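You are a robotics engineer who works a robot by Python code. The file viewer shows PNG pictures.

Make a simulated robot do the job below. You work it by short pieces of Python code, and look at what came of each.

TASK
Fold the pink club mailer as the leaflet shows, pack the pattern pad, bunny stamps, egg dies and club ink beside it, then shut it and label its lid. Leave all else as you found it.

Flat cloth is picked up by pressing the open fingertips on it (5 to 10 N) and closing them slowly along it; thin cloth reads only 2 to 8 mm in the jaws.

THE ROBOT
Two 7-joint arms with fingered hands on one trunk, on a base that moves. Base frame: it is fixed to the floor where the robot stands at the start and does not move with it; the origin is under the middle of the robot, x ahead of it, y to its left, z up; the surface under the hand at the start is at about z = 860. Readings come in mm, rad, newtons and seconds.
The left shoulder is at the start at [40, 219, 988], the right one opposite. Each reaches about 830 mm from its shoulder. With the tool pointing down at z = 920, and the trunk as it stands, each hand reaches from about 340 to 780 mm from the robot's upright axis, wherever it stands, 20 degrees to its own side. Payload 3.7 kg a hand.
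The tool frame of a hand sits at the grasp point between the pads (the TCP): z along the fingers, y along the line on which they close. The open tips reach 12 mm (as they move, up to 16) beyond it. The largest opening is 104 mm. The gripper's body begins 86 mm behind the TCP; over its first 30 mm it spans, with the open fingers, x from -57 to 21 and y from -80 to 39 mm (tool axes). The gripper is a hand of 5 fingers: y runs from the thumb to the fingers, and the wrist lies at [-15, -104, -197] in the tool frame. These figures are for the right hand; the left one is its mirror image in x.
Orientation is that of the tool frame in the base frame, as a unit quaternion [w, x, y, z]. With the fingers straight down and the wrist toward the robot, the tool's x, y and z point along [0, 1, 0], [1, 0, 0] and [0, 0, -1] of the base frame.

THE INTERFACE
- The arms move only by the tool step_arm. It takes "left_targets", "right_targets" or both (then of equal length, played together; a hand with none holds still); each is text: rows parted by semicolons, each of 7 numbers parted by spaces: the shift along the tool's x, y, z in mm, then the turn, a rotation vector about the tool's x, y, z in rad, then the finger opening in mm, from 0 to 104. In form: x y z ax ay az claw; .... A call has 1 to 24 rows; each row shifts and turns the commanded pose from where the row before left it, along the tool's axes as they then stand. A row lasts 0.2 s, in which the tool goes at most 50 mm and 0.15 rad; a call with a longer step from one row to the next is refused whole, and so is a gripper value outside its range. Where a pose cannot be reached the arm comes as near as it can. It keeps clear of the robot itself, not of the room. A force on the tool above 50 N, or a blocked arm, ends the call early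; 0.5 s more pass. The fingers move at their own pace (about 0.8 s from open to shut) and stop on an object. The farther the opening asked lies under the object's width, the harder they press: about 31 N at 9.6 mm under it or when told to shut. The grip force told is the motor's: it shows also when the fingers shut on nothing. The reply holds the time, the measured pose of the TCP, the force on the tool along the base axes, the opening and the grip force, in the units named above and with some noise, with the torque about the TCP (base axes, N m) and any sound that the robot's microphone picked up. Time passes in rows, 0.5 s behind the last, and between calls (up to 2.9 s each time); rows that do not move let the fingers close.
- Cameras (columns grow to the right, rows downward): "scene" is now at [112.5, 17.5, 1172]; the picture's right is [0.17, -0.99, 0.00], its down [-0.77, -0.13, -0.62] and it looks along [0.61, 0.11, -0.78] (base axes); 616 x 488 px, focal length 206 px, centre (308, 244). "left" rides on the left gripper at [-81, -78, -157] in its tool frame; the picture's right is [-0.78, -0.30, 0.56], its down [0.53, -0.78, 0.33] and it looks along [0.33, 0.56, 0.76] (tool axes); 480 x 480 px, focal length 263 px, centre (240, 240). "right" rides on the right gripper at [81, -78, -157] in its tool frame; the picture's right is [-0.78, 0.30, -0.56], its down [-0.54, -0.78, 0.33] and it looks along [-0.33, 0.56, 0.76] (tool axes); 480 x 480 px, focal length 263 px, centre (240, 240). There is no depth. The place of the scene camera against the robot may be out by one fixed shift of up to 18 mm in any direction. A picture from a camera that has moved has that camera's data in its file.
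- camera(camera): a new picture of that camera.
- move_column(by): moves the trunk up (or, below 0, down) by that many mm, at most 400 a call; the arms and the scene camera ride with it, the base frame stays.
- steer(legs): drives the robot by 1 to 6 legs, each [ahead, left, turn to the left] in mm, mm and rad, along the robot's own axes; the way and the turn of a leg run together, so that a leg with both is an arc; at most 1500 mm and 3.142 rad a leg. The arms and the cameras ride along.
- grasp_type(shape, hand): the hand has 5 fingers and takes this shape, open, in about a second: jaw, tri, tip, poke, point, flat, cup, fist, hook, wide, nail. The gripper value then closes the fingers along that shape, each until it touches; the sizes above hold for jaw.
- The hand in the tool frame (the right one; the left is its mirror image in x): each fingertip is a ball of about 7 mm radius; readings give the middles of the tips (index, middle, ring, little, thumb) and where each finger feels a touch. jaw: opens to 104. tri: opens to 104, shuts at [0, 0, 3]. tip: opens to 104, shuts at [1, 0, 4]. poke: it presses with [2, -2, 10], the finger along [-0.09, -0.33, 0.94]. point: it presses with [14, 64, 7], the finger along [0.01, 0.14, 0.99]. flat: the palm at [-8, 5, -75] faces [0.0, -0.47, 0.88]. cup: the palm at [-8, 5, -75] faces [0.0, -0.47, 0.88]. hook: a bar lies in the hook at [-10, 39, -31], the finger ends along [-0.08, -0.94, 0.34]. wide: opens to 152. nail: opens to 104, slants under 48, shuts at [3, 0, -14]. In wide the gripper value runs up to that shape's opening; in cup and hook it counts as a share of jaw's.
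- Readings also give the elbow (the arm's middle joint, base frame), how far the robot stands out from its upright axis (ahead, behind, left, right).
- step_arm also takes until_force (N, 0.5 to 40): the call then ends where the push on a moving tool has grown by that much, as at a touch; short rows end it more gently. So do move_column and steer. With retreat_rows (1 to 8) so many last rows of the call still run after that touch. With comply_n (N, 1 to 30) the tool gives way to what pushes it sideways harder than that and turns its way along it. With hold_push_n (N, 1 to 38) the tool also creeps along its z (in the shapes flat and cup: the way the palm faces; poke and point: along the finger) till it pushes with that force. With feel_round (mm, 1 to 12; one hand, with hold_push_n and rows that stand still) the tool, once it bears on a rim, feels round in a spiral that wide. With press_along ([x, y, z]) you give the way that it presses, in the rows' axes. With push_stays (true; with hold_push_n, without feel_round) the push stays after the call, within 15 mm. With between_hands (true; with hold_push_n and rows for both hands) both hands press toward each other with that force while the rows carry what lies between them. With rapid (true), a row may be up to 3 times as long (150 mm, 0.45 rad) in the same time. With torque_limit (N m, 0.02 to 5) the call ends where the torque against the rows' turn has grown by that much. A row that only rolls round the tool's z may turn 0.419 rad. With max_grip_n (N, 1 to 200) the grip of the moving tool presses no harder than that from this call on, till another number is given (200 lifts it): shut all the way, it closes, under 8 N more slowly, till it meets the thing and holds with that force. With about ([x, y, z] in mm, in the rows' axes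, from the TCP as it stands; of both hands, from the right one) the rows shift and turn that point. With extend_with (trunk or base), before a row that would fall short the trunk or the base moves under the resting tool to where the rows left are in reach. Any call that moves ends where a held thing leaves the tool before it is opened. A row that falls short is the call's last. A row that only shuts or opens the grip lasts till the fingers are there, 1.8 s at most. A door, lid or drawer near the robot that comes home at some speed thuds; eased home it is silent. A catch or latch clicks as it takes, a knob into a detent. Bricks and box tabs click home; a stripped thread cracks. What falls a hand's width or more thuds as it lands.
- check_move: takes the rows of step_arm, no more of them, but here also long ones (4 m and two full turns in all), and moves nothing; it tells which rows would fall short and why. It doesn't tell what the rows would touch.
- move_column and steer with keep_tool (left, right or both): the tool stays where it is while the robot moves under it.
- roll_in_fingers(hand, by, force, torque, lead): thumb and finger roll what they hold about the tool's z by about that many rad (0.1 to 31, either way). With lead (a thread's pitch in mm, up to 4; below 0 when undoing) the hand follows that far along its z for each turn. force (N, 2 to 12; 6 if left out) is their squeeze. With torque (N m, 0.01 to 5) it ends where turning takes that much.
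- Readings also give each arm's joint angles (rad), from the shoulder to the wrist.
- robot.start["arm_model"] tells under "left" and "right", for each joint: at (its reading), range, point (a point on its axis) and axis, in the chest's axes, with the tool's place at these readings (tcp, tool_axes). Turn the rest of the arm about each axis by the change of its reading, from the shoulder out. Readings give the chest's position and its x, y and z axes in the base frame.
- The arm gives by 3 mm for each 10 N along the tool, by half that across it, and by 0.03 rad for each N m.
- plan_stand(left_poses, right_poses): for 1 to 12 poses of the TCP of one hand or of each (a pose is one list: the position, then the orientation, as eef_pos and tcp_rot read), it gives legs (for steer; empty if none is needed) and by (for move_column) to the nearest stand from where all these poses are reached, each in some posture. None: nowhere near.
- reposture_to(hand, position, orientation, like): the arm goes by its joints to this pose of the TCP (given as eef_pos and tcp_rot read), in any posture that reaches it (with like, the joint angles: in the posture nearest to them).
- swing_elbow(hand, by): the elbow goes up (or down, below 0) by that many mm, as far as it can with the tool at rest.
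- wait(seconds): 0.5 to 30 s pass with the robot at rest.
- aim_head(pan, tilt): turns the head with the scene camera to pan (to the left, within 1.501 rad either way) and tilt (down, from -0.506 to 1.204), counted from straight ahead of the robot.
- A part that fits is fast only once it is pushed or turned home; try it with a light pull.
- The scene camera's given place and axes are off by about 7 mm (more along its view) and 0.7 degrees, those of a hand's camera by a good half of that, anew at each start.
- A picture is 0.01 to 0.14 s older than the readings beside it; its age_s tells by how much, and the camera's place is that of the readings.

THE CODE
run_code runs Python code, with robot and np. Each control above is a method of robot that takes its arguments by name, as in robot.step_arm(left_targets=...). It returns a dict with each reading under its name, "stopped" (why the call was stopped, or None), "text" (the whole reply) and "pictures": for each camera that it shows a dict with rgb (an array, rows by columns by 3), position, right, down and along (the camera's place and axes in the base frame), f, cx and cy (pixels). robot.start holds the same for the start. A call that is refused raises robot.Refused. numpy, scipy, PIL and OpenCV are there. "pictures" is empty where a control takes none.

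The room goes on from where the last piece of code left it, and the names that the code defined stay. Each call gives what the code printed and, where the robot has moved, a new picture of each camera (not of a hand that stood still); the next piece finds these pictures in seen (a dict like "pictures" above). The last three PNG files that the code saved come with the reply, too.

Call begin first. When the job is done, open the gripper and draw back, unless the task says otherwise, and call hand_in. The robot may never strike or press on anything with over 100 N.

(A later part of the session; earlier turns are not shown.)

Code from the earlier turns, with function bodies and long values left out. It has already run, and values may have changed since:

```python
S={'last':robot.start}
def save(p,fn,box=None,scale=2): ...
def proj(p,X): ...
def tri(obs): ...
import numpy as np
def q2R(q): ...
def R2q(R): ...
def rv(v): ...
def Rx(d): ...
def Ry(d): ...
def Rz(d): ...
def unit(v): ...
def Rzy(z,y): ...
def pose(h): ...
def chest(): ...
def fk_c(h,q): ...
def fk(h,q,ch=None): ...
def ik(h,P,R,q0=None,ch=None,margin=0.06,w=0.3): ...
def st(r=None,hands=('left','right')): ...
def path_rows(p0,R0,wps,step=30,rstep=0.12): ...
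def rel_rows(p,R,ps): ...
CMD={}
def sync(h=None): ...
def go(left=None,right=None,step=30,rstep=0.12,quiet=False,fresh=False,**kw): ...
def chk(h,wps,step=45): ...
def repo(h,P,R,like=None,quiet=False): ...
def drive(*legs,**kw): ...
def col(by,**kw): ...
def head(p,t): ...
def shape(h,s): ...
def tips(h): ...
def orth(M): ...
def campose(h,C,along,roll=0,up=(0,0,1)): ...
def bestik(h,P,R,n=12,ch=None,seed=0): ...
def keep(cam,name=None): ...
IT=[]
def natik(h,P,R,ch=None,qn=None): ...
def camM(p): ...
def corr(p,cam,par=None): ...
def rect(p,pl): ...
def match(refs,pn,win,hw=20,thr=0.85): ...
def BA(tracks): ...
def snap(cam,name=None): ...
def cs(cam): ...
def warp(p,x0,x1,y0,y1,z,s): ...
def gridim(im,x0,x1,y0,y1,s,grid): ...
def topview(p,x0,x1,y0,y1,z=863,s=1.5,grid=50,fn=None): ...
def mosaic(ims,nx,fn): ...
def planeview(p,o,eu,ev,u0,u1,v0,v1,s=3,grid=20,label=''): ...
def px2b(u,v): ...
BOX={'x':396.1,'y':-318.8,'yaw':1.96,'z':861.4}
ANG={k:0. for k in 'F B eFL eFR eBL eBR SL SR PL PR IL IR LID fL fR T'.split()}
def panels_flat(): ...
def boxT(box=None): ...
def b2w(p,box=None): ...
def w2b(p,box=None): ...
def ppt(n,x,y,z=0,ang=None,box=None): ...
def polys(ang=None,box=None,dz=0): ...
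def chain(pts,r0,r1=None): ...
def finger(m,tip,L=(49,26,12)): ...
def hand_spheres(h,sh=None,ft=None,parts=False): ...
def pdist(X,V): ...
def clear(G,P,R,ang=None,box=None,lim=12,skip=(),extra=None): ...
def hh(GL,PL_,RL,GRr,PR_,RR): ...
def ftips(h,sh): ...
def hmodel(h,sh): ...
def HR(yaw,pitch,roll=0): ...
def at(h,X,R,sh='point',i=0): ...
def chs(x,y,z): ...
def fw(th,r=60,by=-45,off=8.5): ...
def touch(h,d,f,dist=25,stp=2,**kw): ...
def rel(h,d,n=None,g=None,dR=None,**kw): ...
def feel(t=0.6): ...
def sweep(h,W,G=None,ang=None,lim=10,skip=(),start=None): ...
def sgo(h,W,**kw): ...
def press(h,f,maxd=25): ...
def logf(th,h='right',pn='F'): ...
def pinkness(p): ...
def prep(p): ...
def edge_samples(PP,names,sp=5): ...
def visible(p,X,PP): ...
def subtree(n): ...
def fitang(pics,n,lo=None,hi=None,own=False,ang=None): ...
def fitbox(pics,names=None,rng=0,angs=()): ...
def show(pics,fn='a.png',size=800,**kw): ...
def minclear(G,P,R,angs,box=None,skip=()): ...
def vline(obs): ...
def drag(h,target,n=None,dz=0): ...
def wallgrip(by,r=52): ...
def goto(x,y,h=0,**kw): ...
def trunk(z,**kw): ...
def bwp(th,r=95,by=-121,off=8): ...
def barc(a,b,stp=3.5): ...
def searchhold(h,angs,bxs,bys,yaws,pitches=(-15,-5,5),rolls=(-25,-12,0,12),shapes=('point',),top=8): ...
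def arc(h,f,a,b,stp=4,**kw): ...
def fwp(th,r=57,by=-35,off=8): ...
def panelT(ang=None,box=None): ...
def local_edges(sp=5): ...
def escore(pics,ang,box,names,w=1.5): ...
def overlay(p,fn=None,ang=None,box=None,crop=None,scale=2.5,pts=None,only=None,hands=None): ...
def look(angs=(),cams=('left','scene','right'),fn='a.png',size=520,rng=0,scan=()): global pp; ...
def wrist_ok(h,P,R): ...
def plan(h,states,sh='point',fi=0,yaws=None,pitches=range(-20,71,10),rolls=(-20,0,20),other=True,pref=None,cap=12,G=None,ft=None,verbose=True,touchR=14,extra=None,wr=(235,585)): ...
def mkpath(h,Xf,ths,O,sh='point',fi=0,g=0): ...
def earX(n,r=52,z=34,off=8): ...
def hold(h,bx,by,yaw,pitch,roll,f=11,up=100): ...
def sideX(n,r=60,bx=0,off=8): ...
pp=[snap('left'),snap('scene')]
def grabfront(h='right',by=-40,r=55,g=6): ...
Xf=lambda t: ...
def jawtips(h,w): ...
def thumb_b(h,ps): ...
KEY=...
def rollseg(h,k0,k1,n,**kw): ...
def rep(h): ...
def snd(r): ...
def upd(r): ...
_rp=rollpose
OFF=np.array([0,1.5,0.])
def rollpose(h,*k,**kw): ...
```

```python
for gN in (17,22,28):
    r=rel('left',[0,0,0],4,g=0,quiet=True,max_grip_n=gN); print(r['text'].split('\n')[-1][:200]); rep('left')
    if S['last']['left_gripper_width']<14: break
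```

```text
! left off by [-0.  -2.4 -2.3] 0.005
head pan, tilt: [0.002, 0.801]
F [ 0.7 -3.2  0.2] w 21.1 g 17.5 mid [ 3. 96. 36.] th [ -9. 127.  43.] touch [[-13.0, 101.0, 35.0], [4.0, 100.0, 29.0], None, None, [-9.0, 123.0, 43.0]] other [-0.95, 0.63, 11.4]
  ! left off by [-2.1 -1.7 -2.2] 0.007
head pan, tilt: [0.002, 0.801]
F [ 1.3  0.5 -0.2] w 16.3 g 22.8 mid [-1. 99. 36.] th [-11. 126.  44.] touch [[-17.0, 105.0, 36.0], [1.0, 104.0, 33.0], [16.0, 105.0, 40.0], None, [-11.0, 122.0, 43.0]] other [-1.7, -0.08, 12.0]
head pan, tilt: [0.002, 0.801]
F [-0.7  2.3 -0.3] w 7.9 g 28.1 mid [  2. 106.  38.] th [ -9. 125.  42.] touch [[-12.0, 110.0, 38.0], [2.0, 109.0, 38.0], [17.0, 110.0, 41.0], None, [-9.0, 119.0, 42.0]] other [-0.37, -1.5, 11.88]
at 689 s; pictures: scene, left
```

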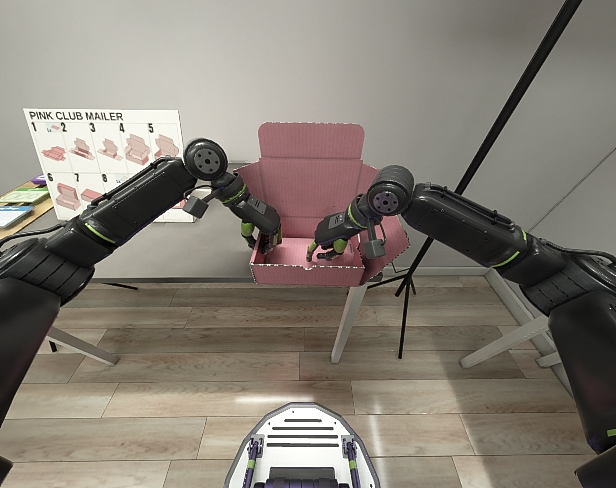

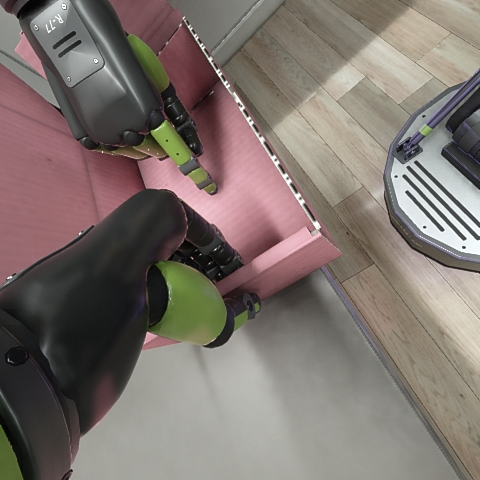

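```python
print([k for k in r.keys()]); 
TXT=[]
def upd(r):
    if r is not None:
        if 'left_eef_pos' in r: S['last']=r
        for l in r.get('text','').split('\n'):
            if any(w in l.lower() for w in('sound','click','heard','thud','microphone','crack','snap')): print('  SOUND',l)
    return r
for l in r['text'].split('\n'):
    if not l.startswith(('left_','right_')): print(l)
rel('left',[0,0,-4],3,quiet=True); rep('left')
rel('left',[0,0,2],2,quiet=True)
P,R=CMD['left']; go(left=[(P-Rz(BOX['yaw'])@[0,6,0],R,50,5)],quiet=True); rep('left')
rel('left',[0,0,70],quiet=True)
ANG.update(SL=90,PL=90,IL=90); look(['SL','PL','IL','B'])
save(pp[2],'b.png',(150,0,400,230),5)
```

```text
['stopped', 'text', 't', 'left_eef_pos', 'left_tcp_rot', 'left_contact_force', 'left_mean force', 'left_moment', 'left_gripper_width', 'left_grasp_force', 'left_shape', 'left_fingertips', 'left_touch', 'left_joint angles', 'left_elbow', 'right_eef_pos', 'right_tcp_rot', 'right_contact_force', 'right_mean force', 'right_moment', 'right_gripper_width', 'right_grasp_force', 'right_shape', 'right_fingertips', 'right_touch', 'right_joint angles', 'right_elbow', "left joints allow a turn about the tool's z of", 'trunk travel left (down, up)', 'robot x, y, heading', 'stands out', 'chest position', 'chest axes', 'head pan, tilt', 'pictures']
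t: 688.2
left joints allow a turn about the tool's z of: [2.269, -3.665]
trunk travel left (down, up): [-326.0, 146.0]
robot x, y, heading: [-153.1, -353.4, -0.0]
stands out: [539.0, 386.0, 455.0, 469.0]
chest position: [-152.7, -348.8, 1087.6]
chest axes: [[1.0, 0.0003, -0.0014], [-0.0003, 1.0, -0.0003], [0.0014, 0.0003, 1.0]]
head pan, tilt: [0.002, 0.801]
F [-0.7  1.1  3.4] w 8.3 g 27.9 mid [  4. 105.  39.] th [ -8. 124.  42.] touch [[-14.0, 109.0, 39.0], [4.0, 109.0, 38.0], [19.0, 109.0, 43.0], None, [-8.0, 119.0, 43.0]] other [0.58, -0.74, 11.07]
  SOUND heard: click, click
  ! left off by [-1.8 -1.5 -2.1] 0.004
F [ 0.  -0.2 -0.2] w 49.9 g 0.0 mid [ 1. 76. 30.] th [-10. 139.  42.] touch [None, None, None, None, None] other [-0.01, -2.28, 11.49]
  ! left off by [-1.7 -2.5  1.7] 0.004
box {'x': 323.5, 'y': -364.13, 'yaw': -1.42, 'z': 861.4} {'SL': 90.7, 'PL': 89.0, 'IL': 96.0, 'B': 86.0} score 20432
at 695 s; pictures: scene, left, a.png, b.png
```

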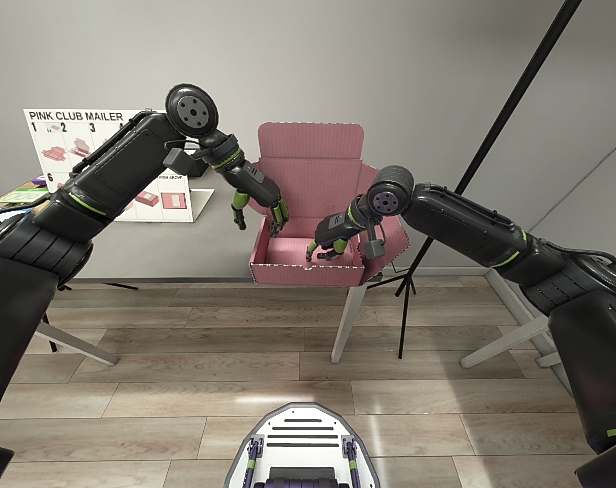

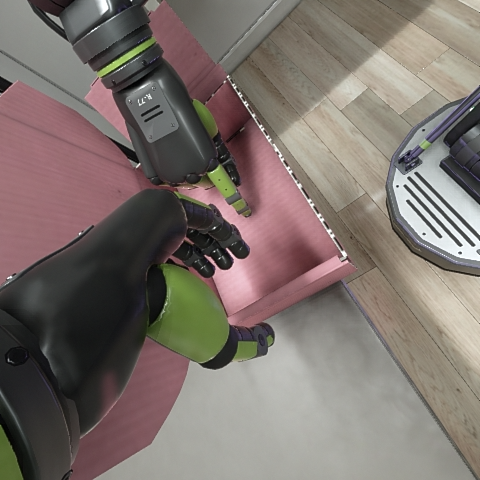

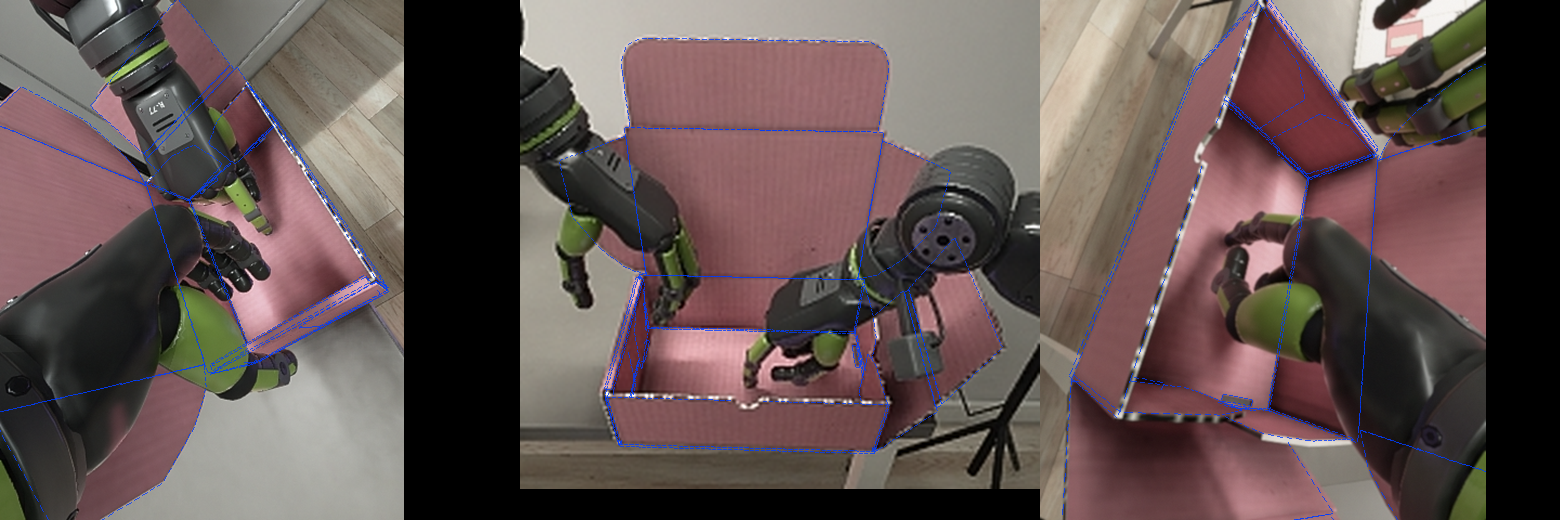

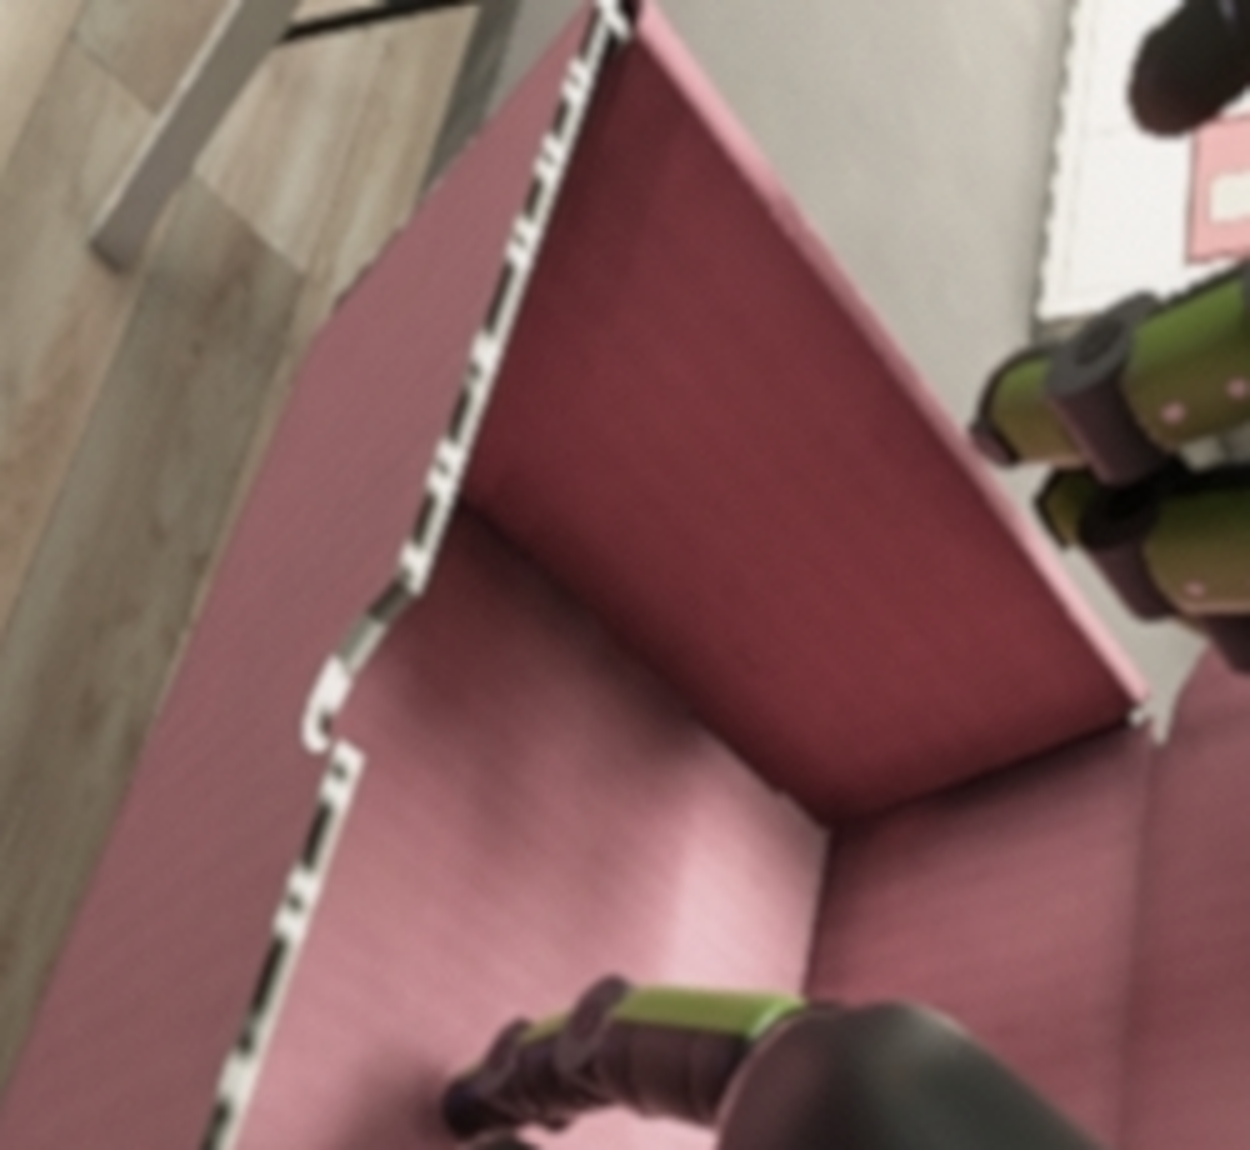

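```python
ANG.update(SL=90,PL=90,IL=90,eFL=90,eBL=90)
sync('left'); rel('left',[0,30,50],quiet=True); shape('left','point')
rel('right',[0,0,25],3,quiet=True); P,R=pose('right')
W=[(P+[-8,10,150],R,0),(*at('right',b2w([-20,-250,200]),HR(80,20)),0)]; sw=sweep('right',W,lim=15); print(sw); sgo('right',W,fresh=True,quiet=True)
shape('right','jaw'); look(['SR','IR','B','F','eBR','eFR'],scan=[('eBR',75,100)])
hold('left',-5,5,-80,-10,10,f=13,up=110)
Gr=hand_spheres('left')
KEYR=[(42,0,70,48),(57,0,70,48)]+KEY[2:]
for s_,psi,w,pt in KEYR:
    ps=_rp('right',s_,psi,w,pt); G=hand_spheres('right','jaw',jawtips('right',w))
    print(s_,psi,hh(G,ps[0],ps[1],Gr,*pose('left')),end='; ')
OFF[:]=0
ps=rollpose('right',*KEYR[0]); W=[(ps[0]+[0,-40,40],ps[1],70),ps]; print(sweep('right',W,G=hand_spheres('right','jaw',jawtips('right',70)),lim=15))
print(chk('right',W+[rollpose('right',*k) for k in KEYR]))
```

```text
! left off by [ 0.5  1.7 -2.3] 0.002
left point [[-14.0, 67.4, -2.0], [10.0, -6.3, -52.0], [24.5, -10.3, -58.5], [36.6, -10.1, -61.2], [-18.6, 33.4, -27.1]] 0.0 None
{}
right jaw [[6.5, 56.9, 3.2], [-11.0, 56.2, 5.3], [-27.1, 50.9, 2.2], [-42.9, 46.0, -15.1], [1.5, -51.6, 3.8]] 95.7 None
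('eBR', 83.6, 982, 675)
box {'x': 325.48, 'y': -364.0, 'yaw': -1.47, 'z': 861.4} {'SR': 57.3, 'IR': 7.5, 'B': 86.6, 'F': 89.9, 'eBR': 82.3, 'eFR': 93.0} score 22303
{}
  ! left off by [-2.  -1.5 14.4] 0.0
touch left stopped in row 10 (left hand): the force on the tool changed by as much as was asked; the commanded pose now lies on the row's line, as far along as the tool got tip [ 320.5 -358.6  869. ] F [-0.2, 0.0, 0.9] {'left_touch': [[-18.1, 67.9, 5.7], None, None, None, None]}
  ! left off by [ 2.3 -0.1  2.6] 0.014
  ! left off by [2.6 0.9 6.1] 0.018
  ! left off by [2.5 1.3 6.7] 0.024
press left [-0.57, 2.45, 11.72] [-3.5  5.9  9. ]
42 0 212.3; 57 0 193.8; 75 0 166.9; 89 5 138.3; 89 30 117.1; 89 60 90.0; 89 90 69.1; 89 105 63.3; 89 120 58.2; 89 140 55.4; 89 160 57.1; 89 180 69.0; {}
every row is in reach
right fingertips at the last pose, as now bent (base frame): [[311.0, -425.0, 879.0], [328.0, -424.0, 878.0], [344.0, -423.0, 882.0], [360.0, -422.0, 901.0], [314.0, -538.0, 904.0]]
at 713 s; pictures: scene, right, left, a.png
```

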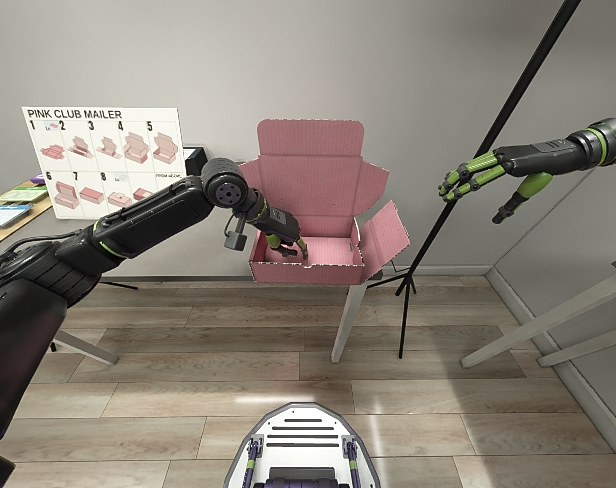

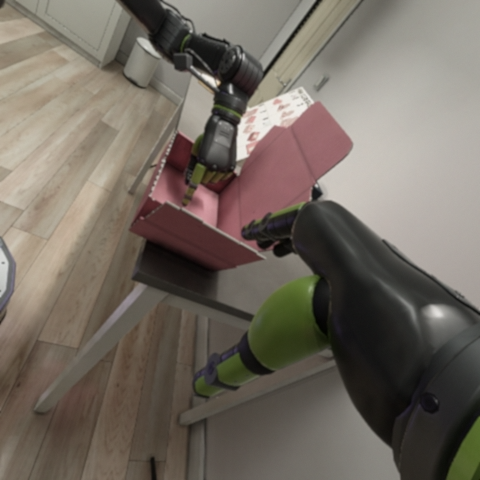

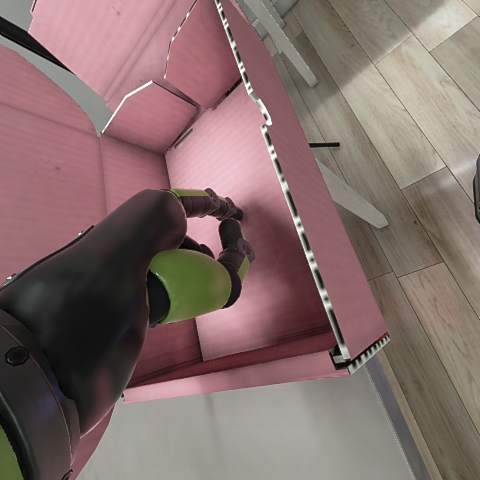

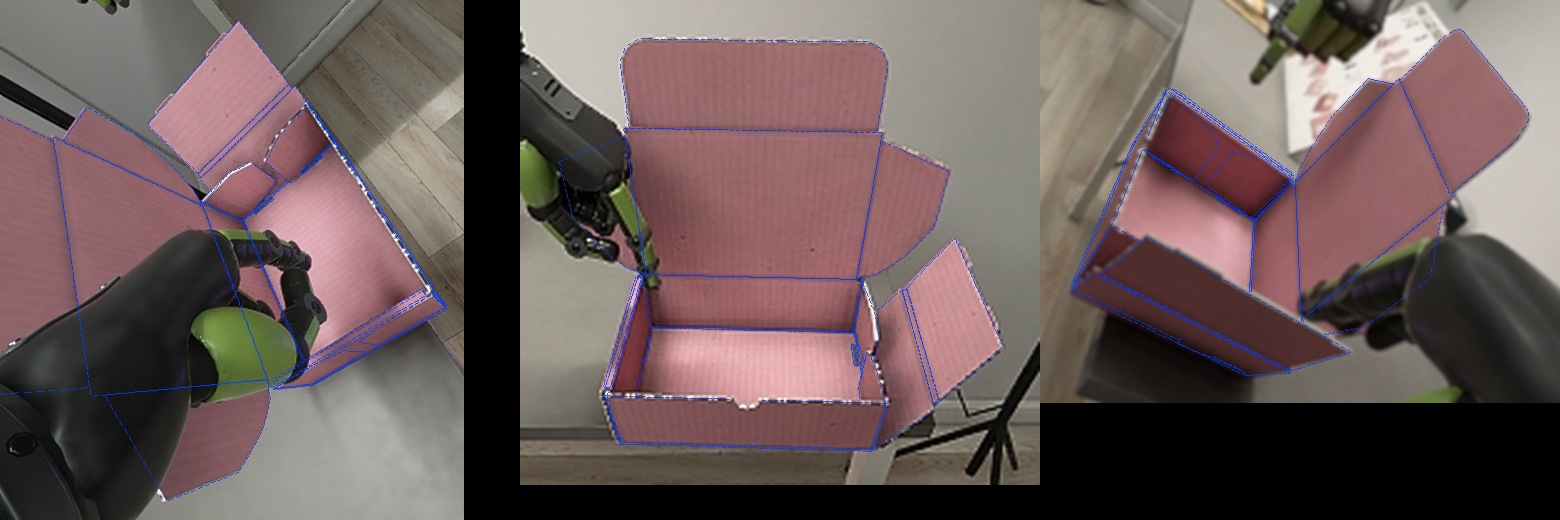

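```python
go(right=W[:1],fresh=True,quiet=True,max_grip_n=14); go(right=[ps],fresh=True,quiet=True); sync('right')
OFF[:]=[0,1,0]
for i in range(0,6):
    rollseg('right',KEYR[i],KEYR[i+1],4 if i==5 else 6)
    if i>=2: rep('right')
sync('right'); ANG.update(SR=89,PR=45,IR=45,eBR=90); look(['SR','PR','IR','B'],fn='b.png')
for i in range(6,9):
    rollseg('right',KEYR[i],KEYR[i+1],2 if i<8 else 3); rep('right')
ANG.update(SR=89,PR=72,IR=65); look(['PR','IR','B'])
```

```text
! right off by [-0.4  1.5  2.8] 0.007
F [ 0.1 -0.8 -0. ] w 67.2 g 0.0 mid [   3. -126.  128.] th [  -9. -186.   67.] touch [[-18.0, -118.0, 125.0], None, None, None, None] other [-1.33, 1.69, 11.59]
  ! right off by [ 0.8 -0.4  2.8] 0.002
F [-0.  -2.1  0.3] w 68.5 g 0.0 mid [   3. -104.  126.] th [  -9. -168.   70.] touch [[-18.0, -96.0, 123.0], None, None, None, None] other [-1.25, 3.22, 11.94]
F [ 0.  -2.4  1.7] w 68.8 g 0.0 mid [  3. -82. 111.] th [  -8. -151.   62.] touch [None, [1.0, -76.0, 106.0], None, None, None] other [-0.67, 1.99, 11.19]
F [ 0.2 -0.5  1.7] w 58.0 g 0.0 mid [  3. -69.  87.] th [  -8. -136.   55.] touch [None, [2.0, -67.0, 79.0], None, None, None] other [-1.07, 1.01, 11.55]
box {'x': 323.98, 'y': -364.78, 'yaw': -1.51, 'z': 861.4} {'SR': 87.2, 'PR': 45.9, 'IR': 50.3, 'B': 86.4} score 19369
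F [-0.2 -0.   1. ] w 52.6 g 0.2 mid [  4. -65.  71.] th [  -8. -131.   52.] touch [None, [4.0, -64.0, 63.0], None, None, None] other [-0.48, 1.87, 10.71]
F [ 0.3 -1.9  2.1] w 41.9 g 1.0 mid [  3. -70.  58.] th [  -8. -128.   53.] touch [None, [4.0, -70.0, 50.0], None, None, [-8.0, -121.0, 53.0]] other [-0.93, 1.72, 11.15]
F [ 0.4 -3.7  4.1] w 35.3 g 1.6 mid [  3. -77.  45.] th [  -8. -129.   50.] touch [[-14.0, -83.0, 41.0], None, [22.0, -84.0, 42.0], None, [-7.0, -122.0, 49.0]] other [-0.39, 2.23, 11.41]
box {'x': 323.71, 'y': -364.75, 'yaw': -1.9, 'z': 861.4} {'PR': 73.2, 'IR': 64.9, 'B': 86.8} score 16328
at 733 s; pictures: scene, right, left, b.png, a.png
```

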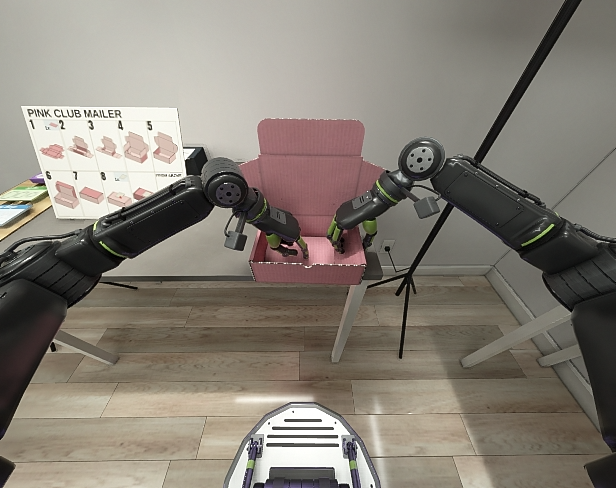

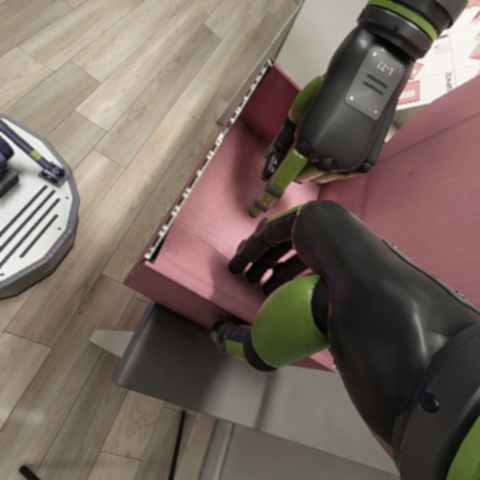

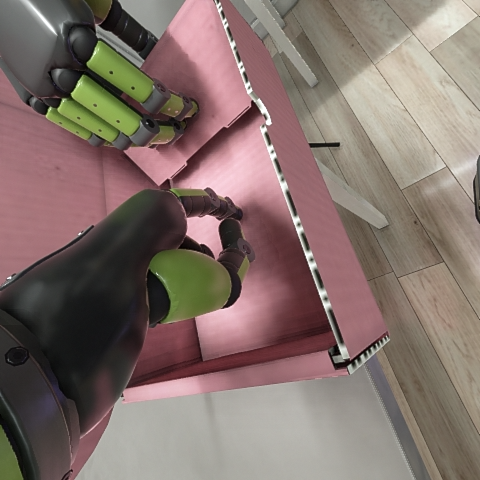

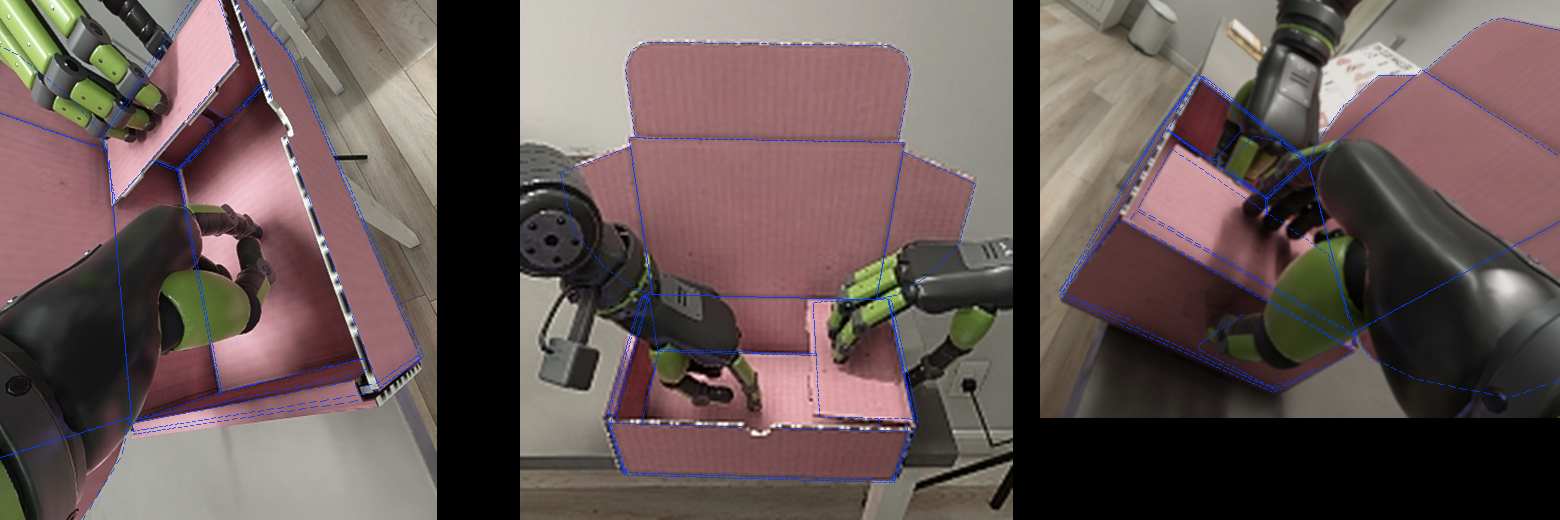

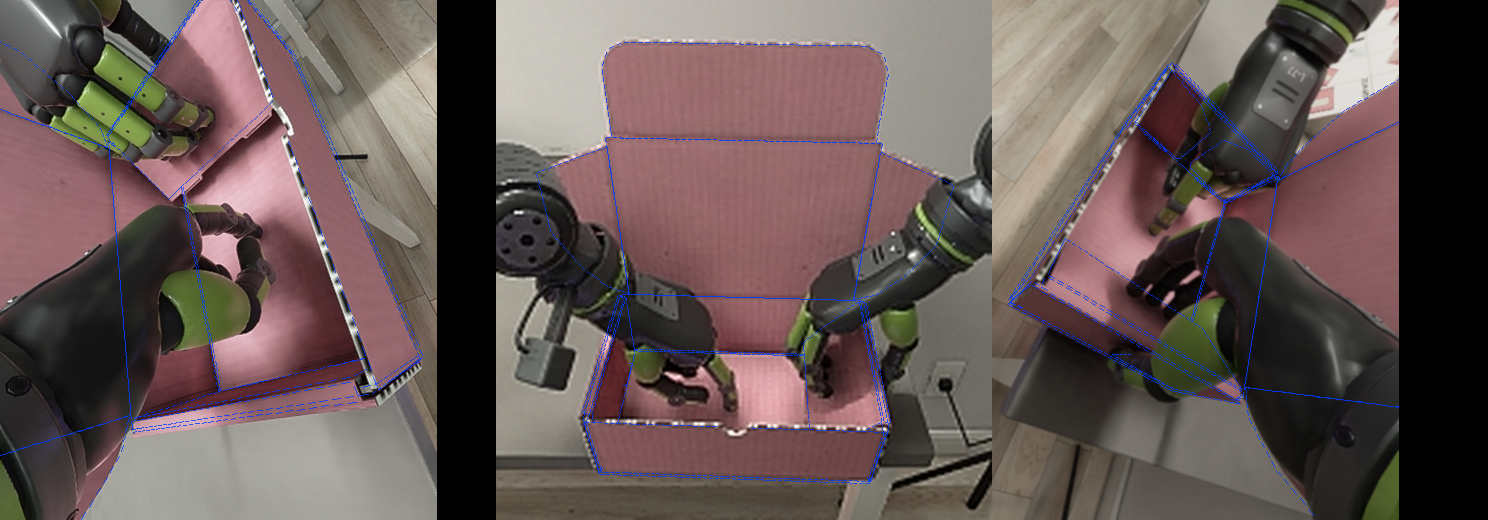

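```python
BOX.update(x=324,y=-364.7,yaw=-1.6); OFF[:]=[0,1.5,0]
rollseg('right',KEYR[9],KEYR[10],4); rep('right')
rel('right',Rz(BOX['yaw'])@[0,-3,2],3,g=0,quiet=True,max_grip_n=14); rep('right')
for gN in (20,27,31):
    F=np.array(S['last']['right_mean force'])
    r=rel('right',[0,np.clip(0.3*F[1],-1.5,1.5)-1,np.clip(0.4*F[2],-1,2)],4,g=0,quiet=True,max_grip_n=gN); rep('right')
    if S['last']['right_gripper_width']<11: break
```

```text
F [-0.4 -5.5  7.1] w 25.8 g 12.0 mid [  3. -94.  35.] th [  -7. -128.   42.] touch [[-13.0, -99.0, 33.0], [5.0, -99.0, 31.0], None, None, [-8.0, -123.0, 41.0]] other [-0.78, 1.98, 11.14]
F [-1.3 -2.1  2.5] w 22.9 g 14.2 mid [  4. -93.  37.] th [  -8. -126.   44.] touch [[-13.0, -99.0, 34.0], [4.0, -99.0, 32.0], None, None, [-8.0, -122.0, 44.0]] other [-0.48, 1.81, 10.64]
F [ 1.  -0.6  0.6] w 20.5 g 20.0 mid [  2. -96.  37.] th [  -9. -127.   44.] touch [[-15.0, -101.0, 34.0], [6.0, -99.0, 31.0], [19.0, -102.0, 38.0], None, [-8.0, -123.0, 42.0]] other [-0.69, 1.48, 11.02]
F [ 0.4 -4.4  0.1] w 15.5 g 27.1 mid [   4. -101.   39.] th [  -8. -127.   42.] touch [[-15.0, -106.0, 35.0], [6.0, -106.0, 34.0], [19.0, -107.0, 40.0], None, [-7.0, -123.0, 42.0]] other [-0.74, 1.05, 11.28]
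F [ 0.7 -1.   0.1] w 10.9 g 31.3 mid [   2. -106.   40.] th [  -9. -125.   44.] touch [[-14.0, -110.0, 39.0], [3.0, -110.0, 40.0], [19.0, -111.0, 42.0], None, [-9.0, -120.0, 43.0]] other [-0.37, 1.06, 10.95]
at 743 s; pictures: scene, right
```

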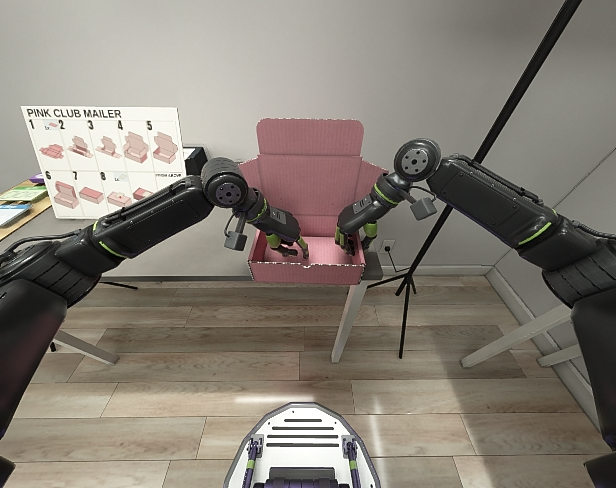

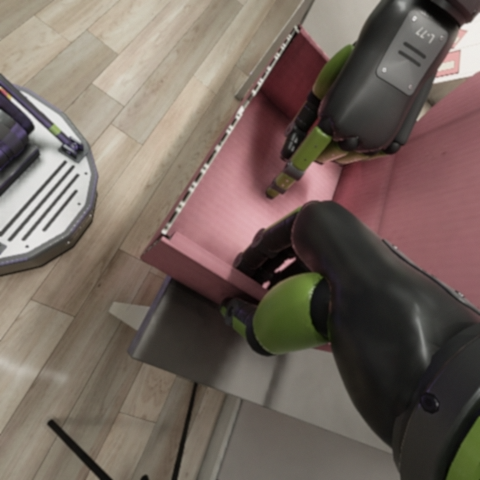

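```python
rel('right',[0,0,-4],3,quiet=True); rep('right')
rel('right',[0,0,2],2,quiet=True)
P,R=CMD['right']; go(right=[(P+Rz(BOX['yaw'])@[0,6,0],R,50,5)],quiet=True); rep('right')
rel('right',[0,0,75],quiet=True)
ANG.update(SR=90,PR=90,IR=90,eFR=90,eBR=90); pp=[snap(c) for c in('left','scene','right')]; fitbox(pp,angs=['B','F']); show(pp,size=520)
save(pp[0],'b.png',(90,0,330,230),5)
```

```text
! right off by [-0.5  1.1  3.4] 0.007
F [-0.7 -1.   5.2] w 10.8 g 31.3 mid [   3. -105.   38.] th [  -7. -123.   42.] touch [[-13.0, -110.0, 36.0], [3.0, -110.0, 38.0], [20.0, -110.0, 41.0], None, [-7.0, -119.0, 41.0]] other [-0.16, 0.63, 10.15]
  ! right off by [1.3 2.2 0.1] 0.007
  SOUND heard: click, click
F [-0.  -0.4 -0.2] w 49.1 g 0.0 mid [  3. -80.  31.] th [  -7. -143.   44.] touch [None, None, None, None, None] other [-0.54, 0.59, 10.85]
box {'x': 325.25, 'y': -363.15, 'yaw': -1.83, 'z': 861.4} {'B': 86.8, 'F': 89.2} score 17321
at 748 s; pictures: scene, right, a.png, b.png
```

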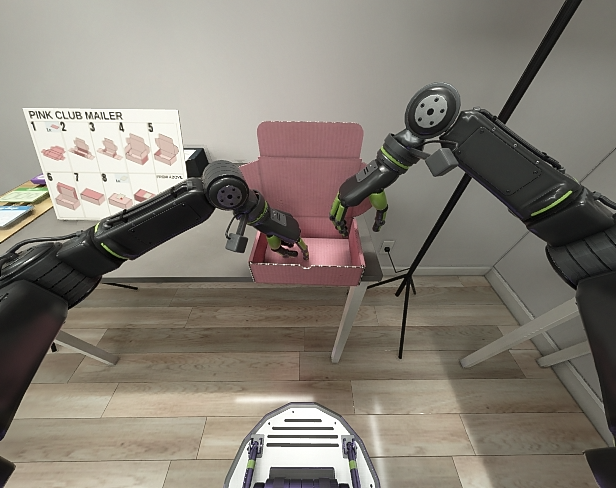

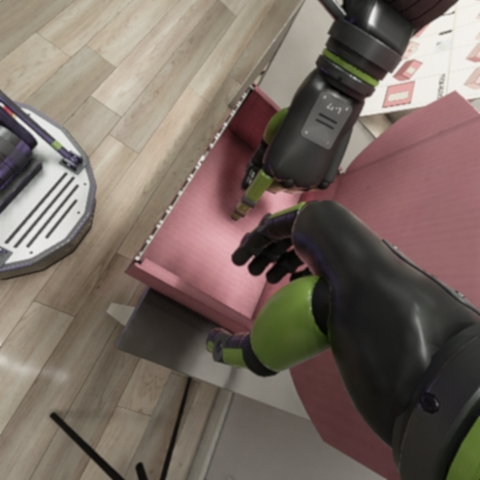

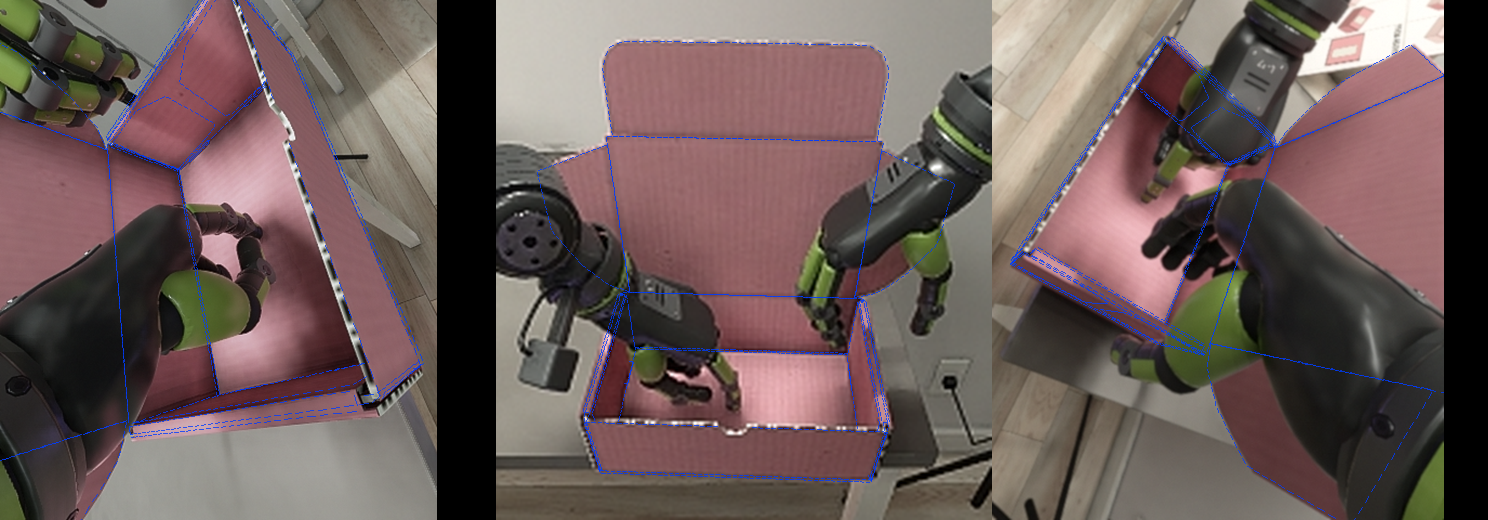

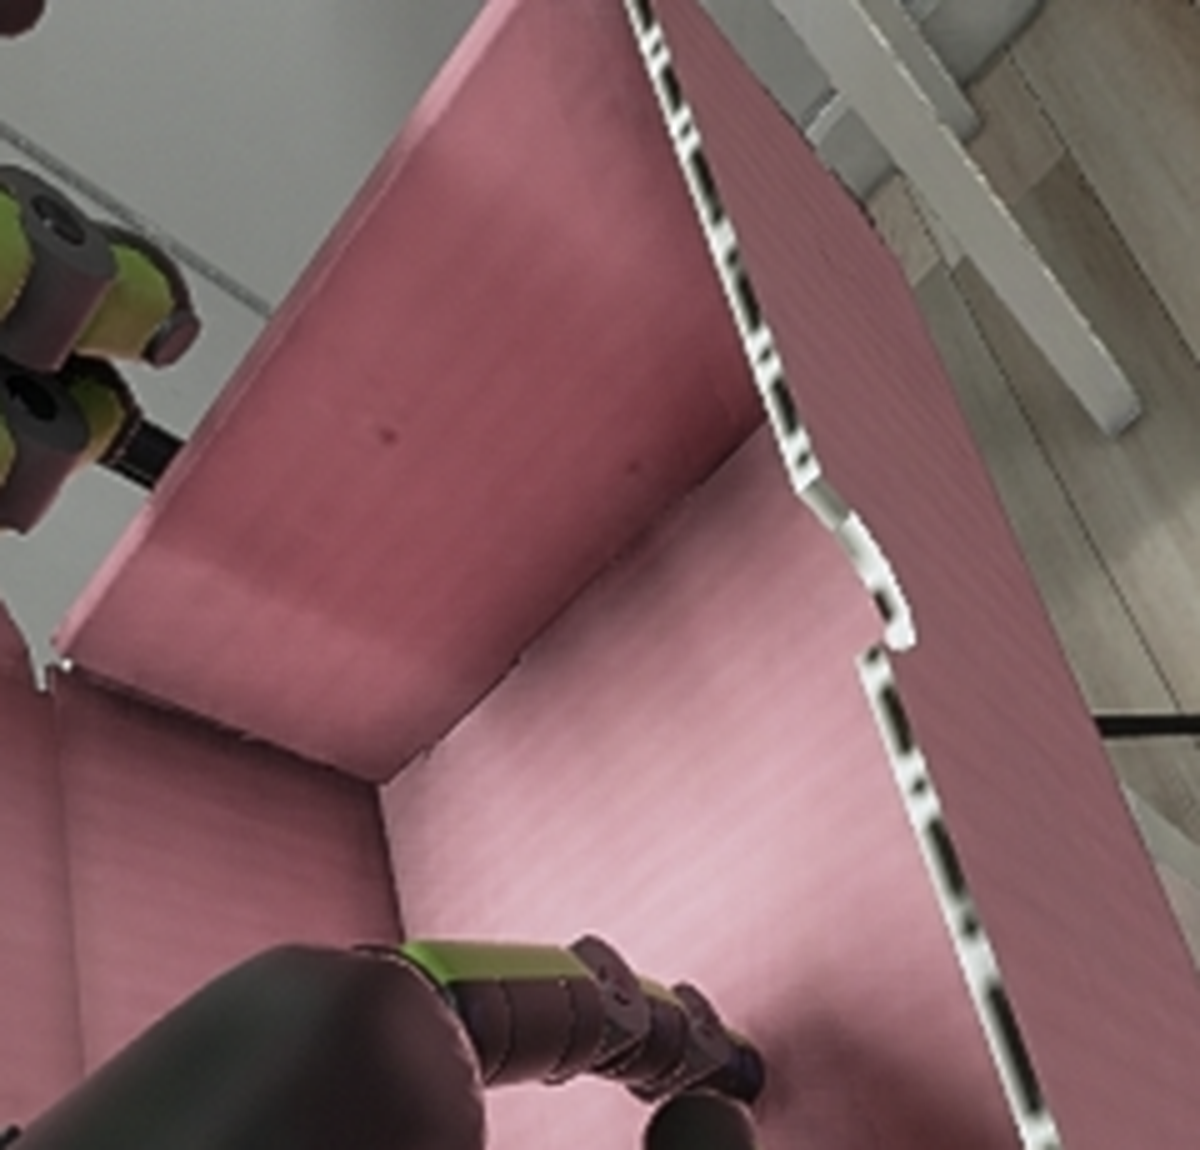

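```python
rel('left',[0,0,25],3,quiet=True); P,R=pose('left')
W=[(P+[-8,0,100],R,0),(*at('left',b2w([-30,200,170]),HR(-65,15)),0)]; print(sweep('left',W,lim=15)); sgo('left',W,fresh=True,quiet=True)
I0,I1,I2=[corr(i,'left') for i in IT]; k=2.3
def T3(*o): 
    X,e=tri([(p,u/k,v/k) for p,(u,v) in zip((I0,I1,I2),o) if u is not None]); return np.round(X,1),round(float(np.abs(e).max()),1)
N=(None,None)
print('pad',T3((423,806),(284,1014),(566,728)),T3((607,722),(470,855),(725,662)),T3((784,1014),N,(1030,860)))
print('stamps',T3((657,734),(524,858),(783,669)),T3((788,671),(653,743),(888,625)),T3((1002,911),(879,975),N))
print('dies',T3((818,650),(682,706),(905,610)),T3((913,604),(774,625),(970,582)),T3((1086,754),(949,764),N),T3((982,822),(857,869),N))
print('ink',T3((976,596),(833,602),(1027,567)),T3((1028,570),(882,561),(1058,551)))
print('board',T3((403,759),(266,944),N),T3((935,527),(794,517),(960,549)))
topview(I0,250,760,480,770,z=890,s=2.4,grid=20,fn='a.png')
```

```text
{}
pad (array([289.9, 669.6, 884.8]), 0.9) (array([397.9, 671.6, 883.6]), 1.2) (array([400.6, 521.4, 885. ]), 0.6)
stamps (array([419.9, 651.6, 884.1]), 0.8) (array([514.6, 652.4, 883.7]), 1.0) (array([516.6, 509.6, 884.2]), 1.1)
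dies (array([543.2, 657.9, 882.9]), 0.7) (array([628.5, 660.3, 880.5]), 1.0) (array([625.9, 541.8, 884.4]), 1.3) (array([548.4, 541.2, 877.6]), 0.9)
ink (array([661.7, 643. , 891.7]), 0.8) (array([709.9, 642.8, 893.6]), 1.0)
board (array([286.7, 709.8, 866.4]), 1.0) (array([725.7, 716.7, 863.8]), 0.8)
at 752 s; pictures: scene, left, a.png
```

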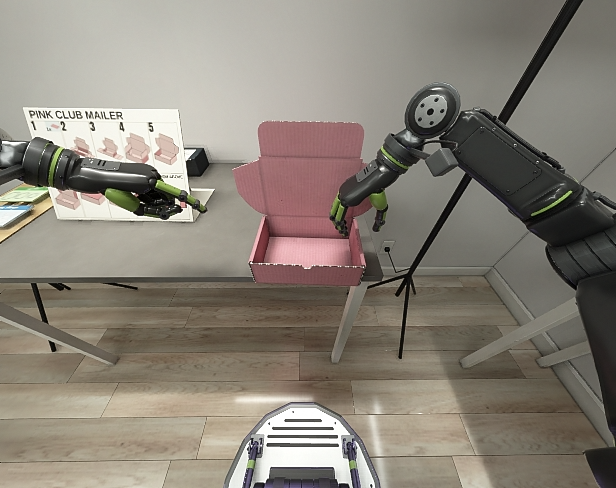

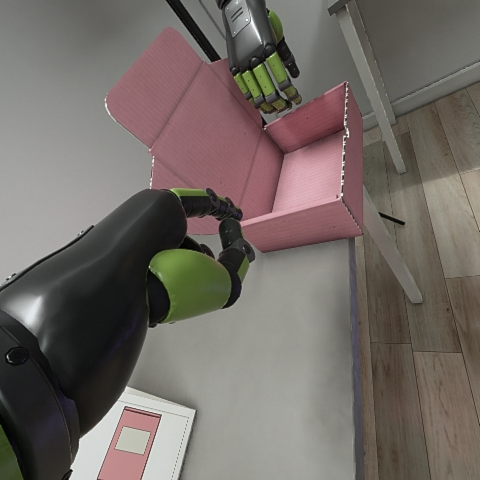

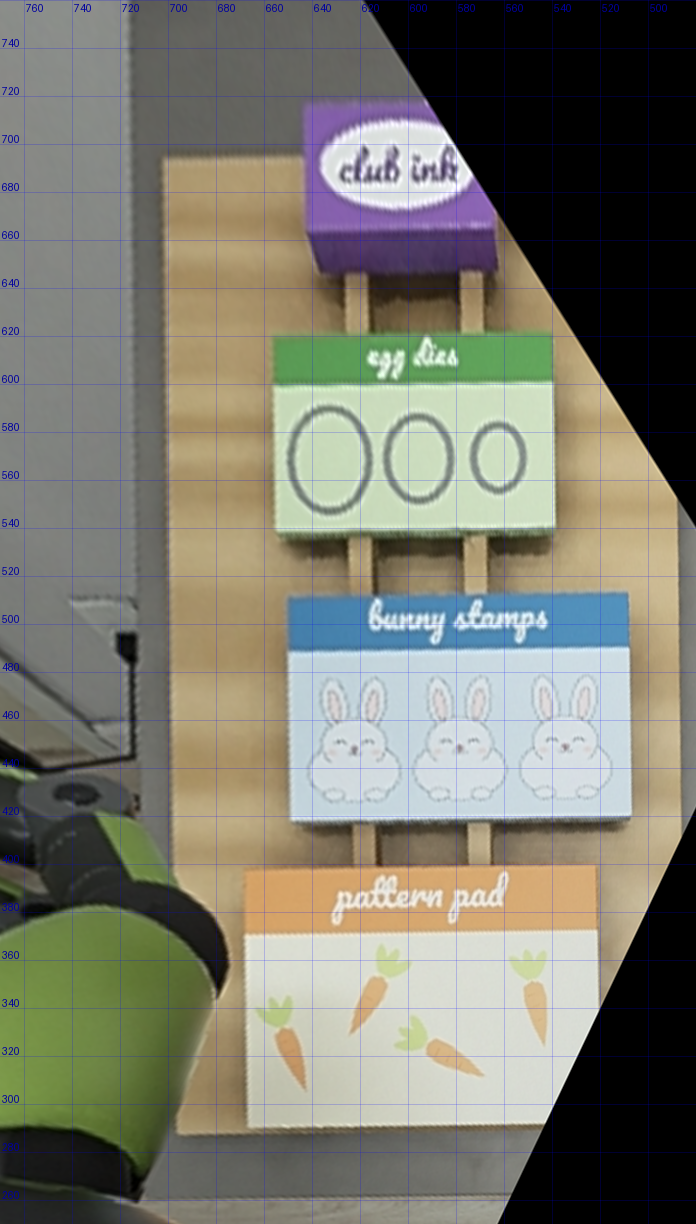

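```python
look(['B','F'],fn='b.png')
R=HR(BOX['yaw']+90,0); P=b2w([-8,-115.5,55])
go(right=[(P+[0,0,50],R,40)],fresh=True,quiet=True); go(right=[(P,R,40,5)],fresh=True,quiet=True)
go(right=[(P,R,0,5)],max_grip_n=16,quiet=True); rep('right')
print(chk('right',[(P+[42,18,0],R,0)]))
drag('right',(368,-345,0.5)); rep('right')
P,R=CMD['right']; go(right=[(P,R,40,4),(P+[0,-10,70],R,40),(*at('right',b2w([-40,-220,190]),HR(60,15)),40)],quiet=True)
look(['B','F','LID'],rng=8)
```

```text
box {'x': 324.24, 'y': -363.08, 'yaw': -2.08, 'z': 861.4} {'B': 86.8, 'F': 91.7} score 19028
F [-0.3  0.3 -0.2] w 3.1 g 16.3 mid [   2. -108.   52.] th [ -10. -127.   53.] touch [[-15.0, -112.0, 52.0], [2.0, -114.0, 52.0], [18.0, -115.0, 56.0], None, [-9.0, -122.0, 53.0]] other [-0.15, 0.06, 0.05]
every row is in reach
right fingertips at the last pose, as now bent (base frame): [[350.0, -453.0, 911.0], [366.0, -454.0, 911.0], [382.0, -455.0, 915.0], [397.0, -457.0, 928.0], [354.0, -472.0, 912.0]]
F [-0.2  0.4 -0. ] w 3.1 g 15.9 mid [   3. -110.   50.] th [  -9. -128.   51.] touch [[-15.0, -113.0, 50.0], [2.0, -115.0, 50.0], [19.0, -116.0, 55.0], None, [-8.0, -123.0, 51.0]] other [0.03, 0.02, -0.14]
box {'x': 379.25, 'y': -347.69, 'yaw': -4.96, 'z': 861.4} {'B': 87.4, 'F': 90.2, 'LID': -1.2} score 19573
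at 764 s; pictures: scene, right, b.png, a.png
```

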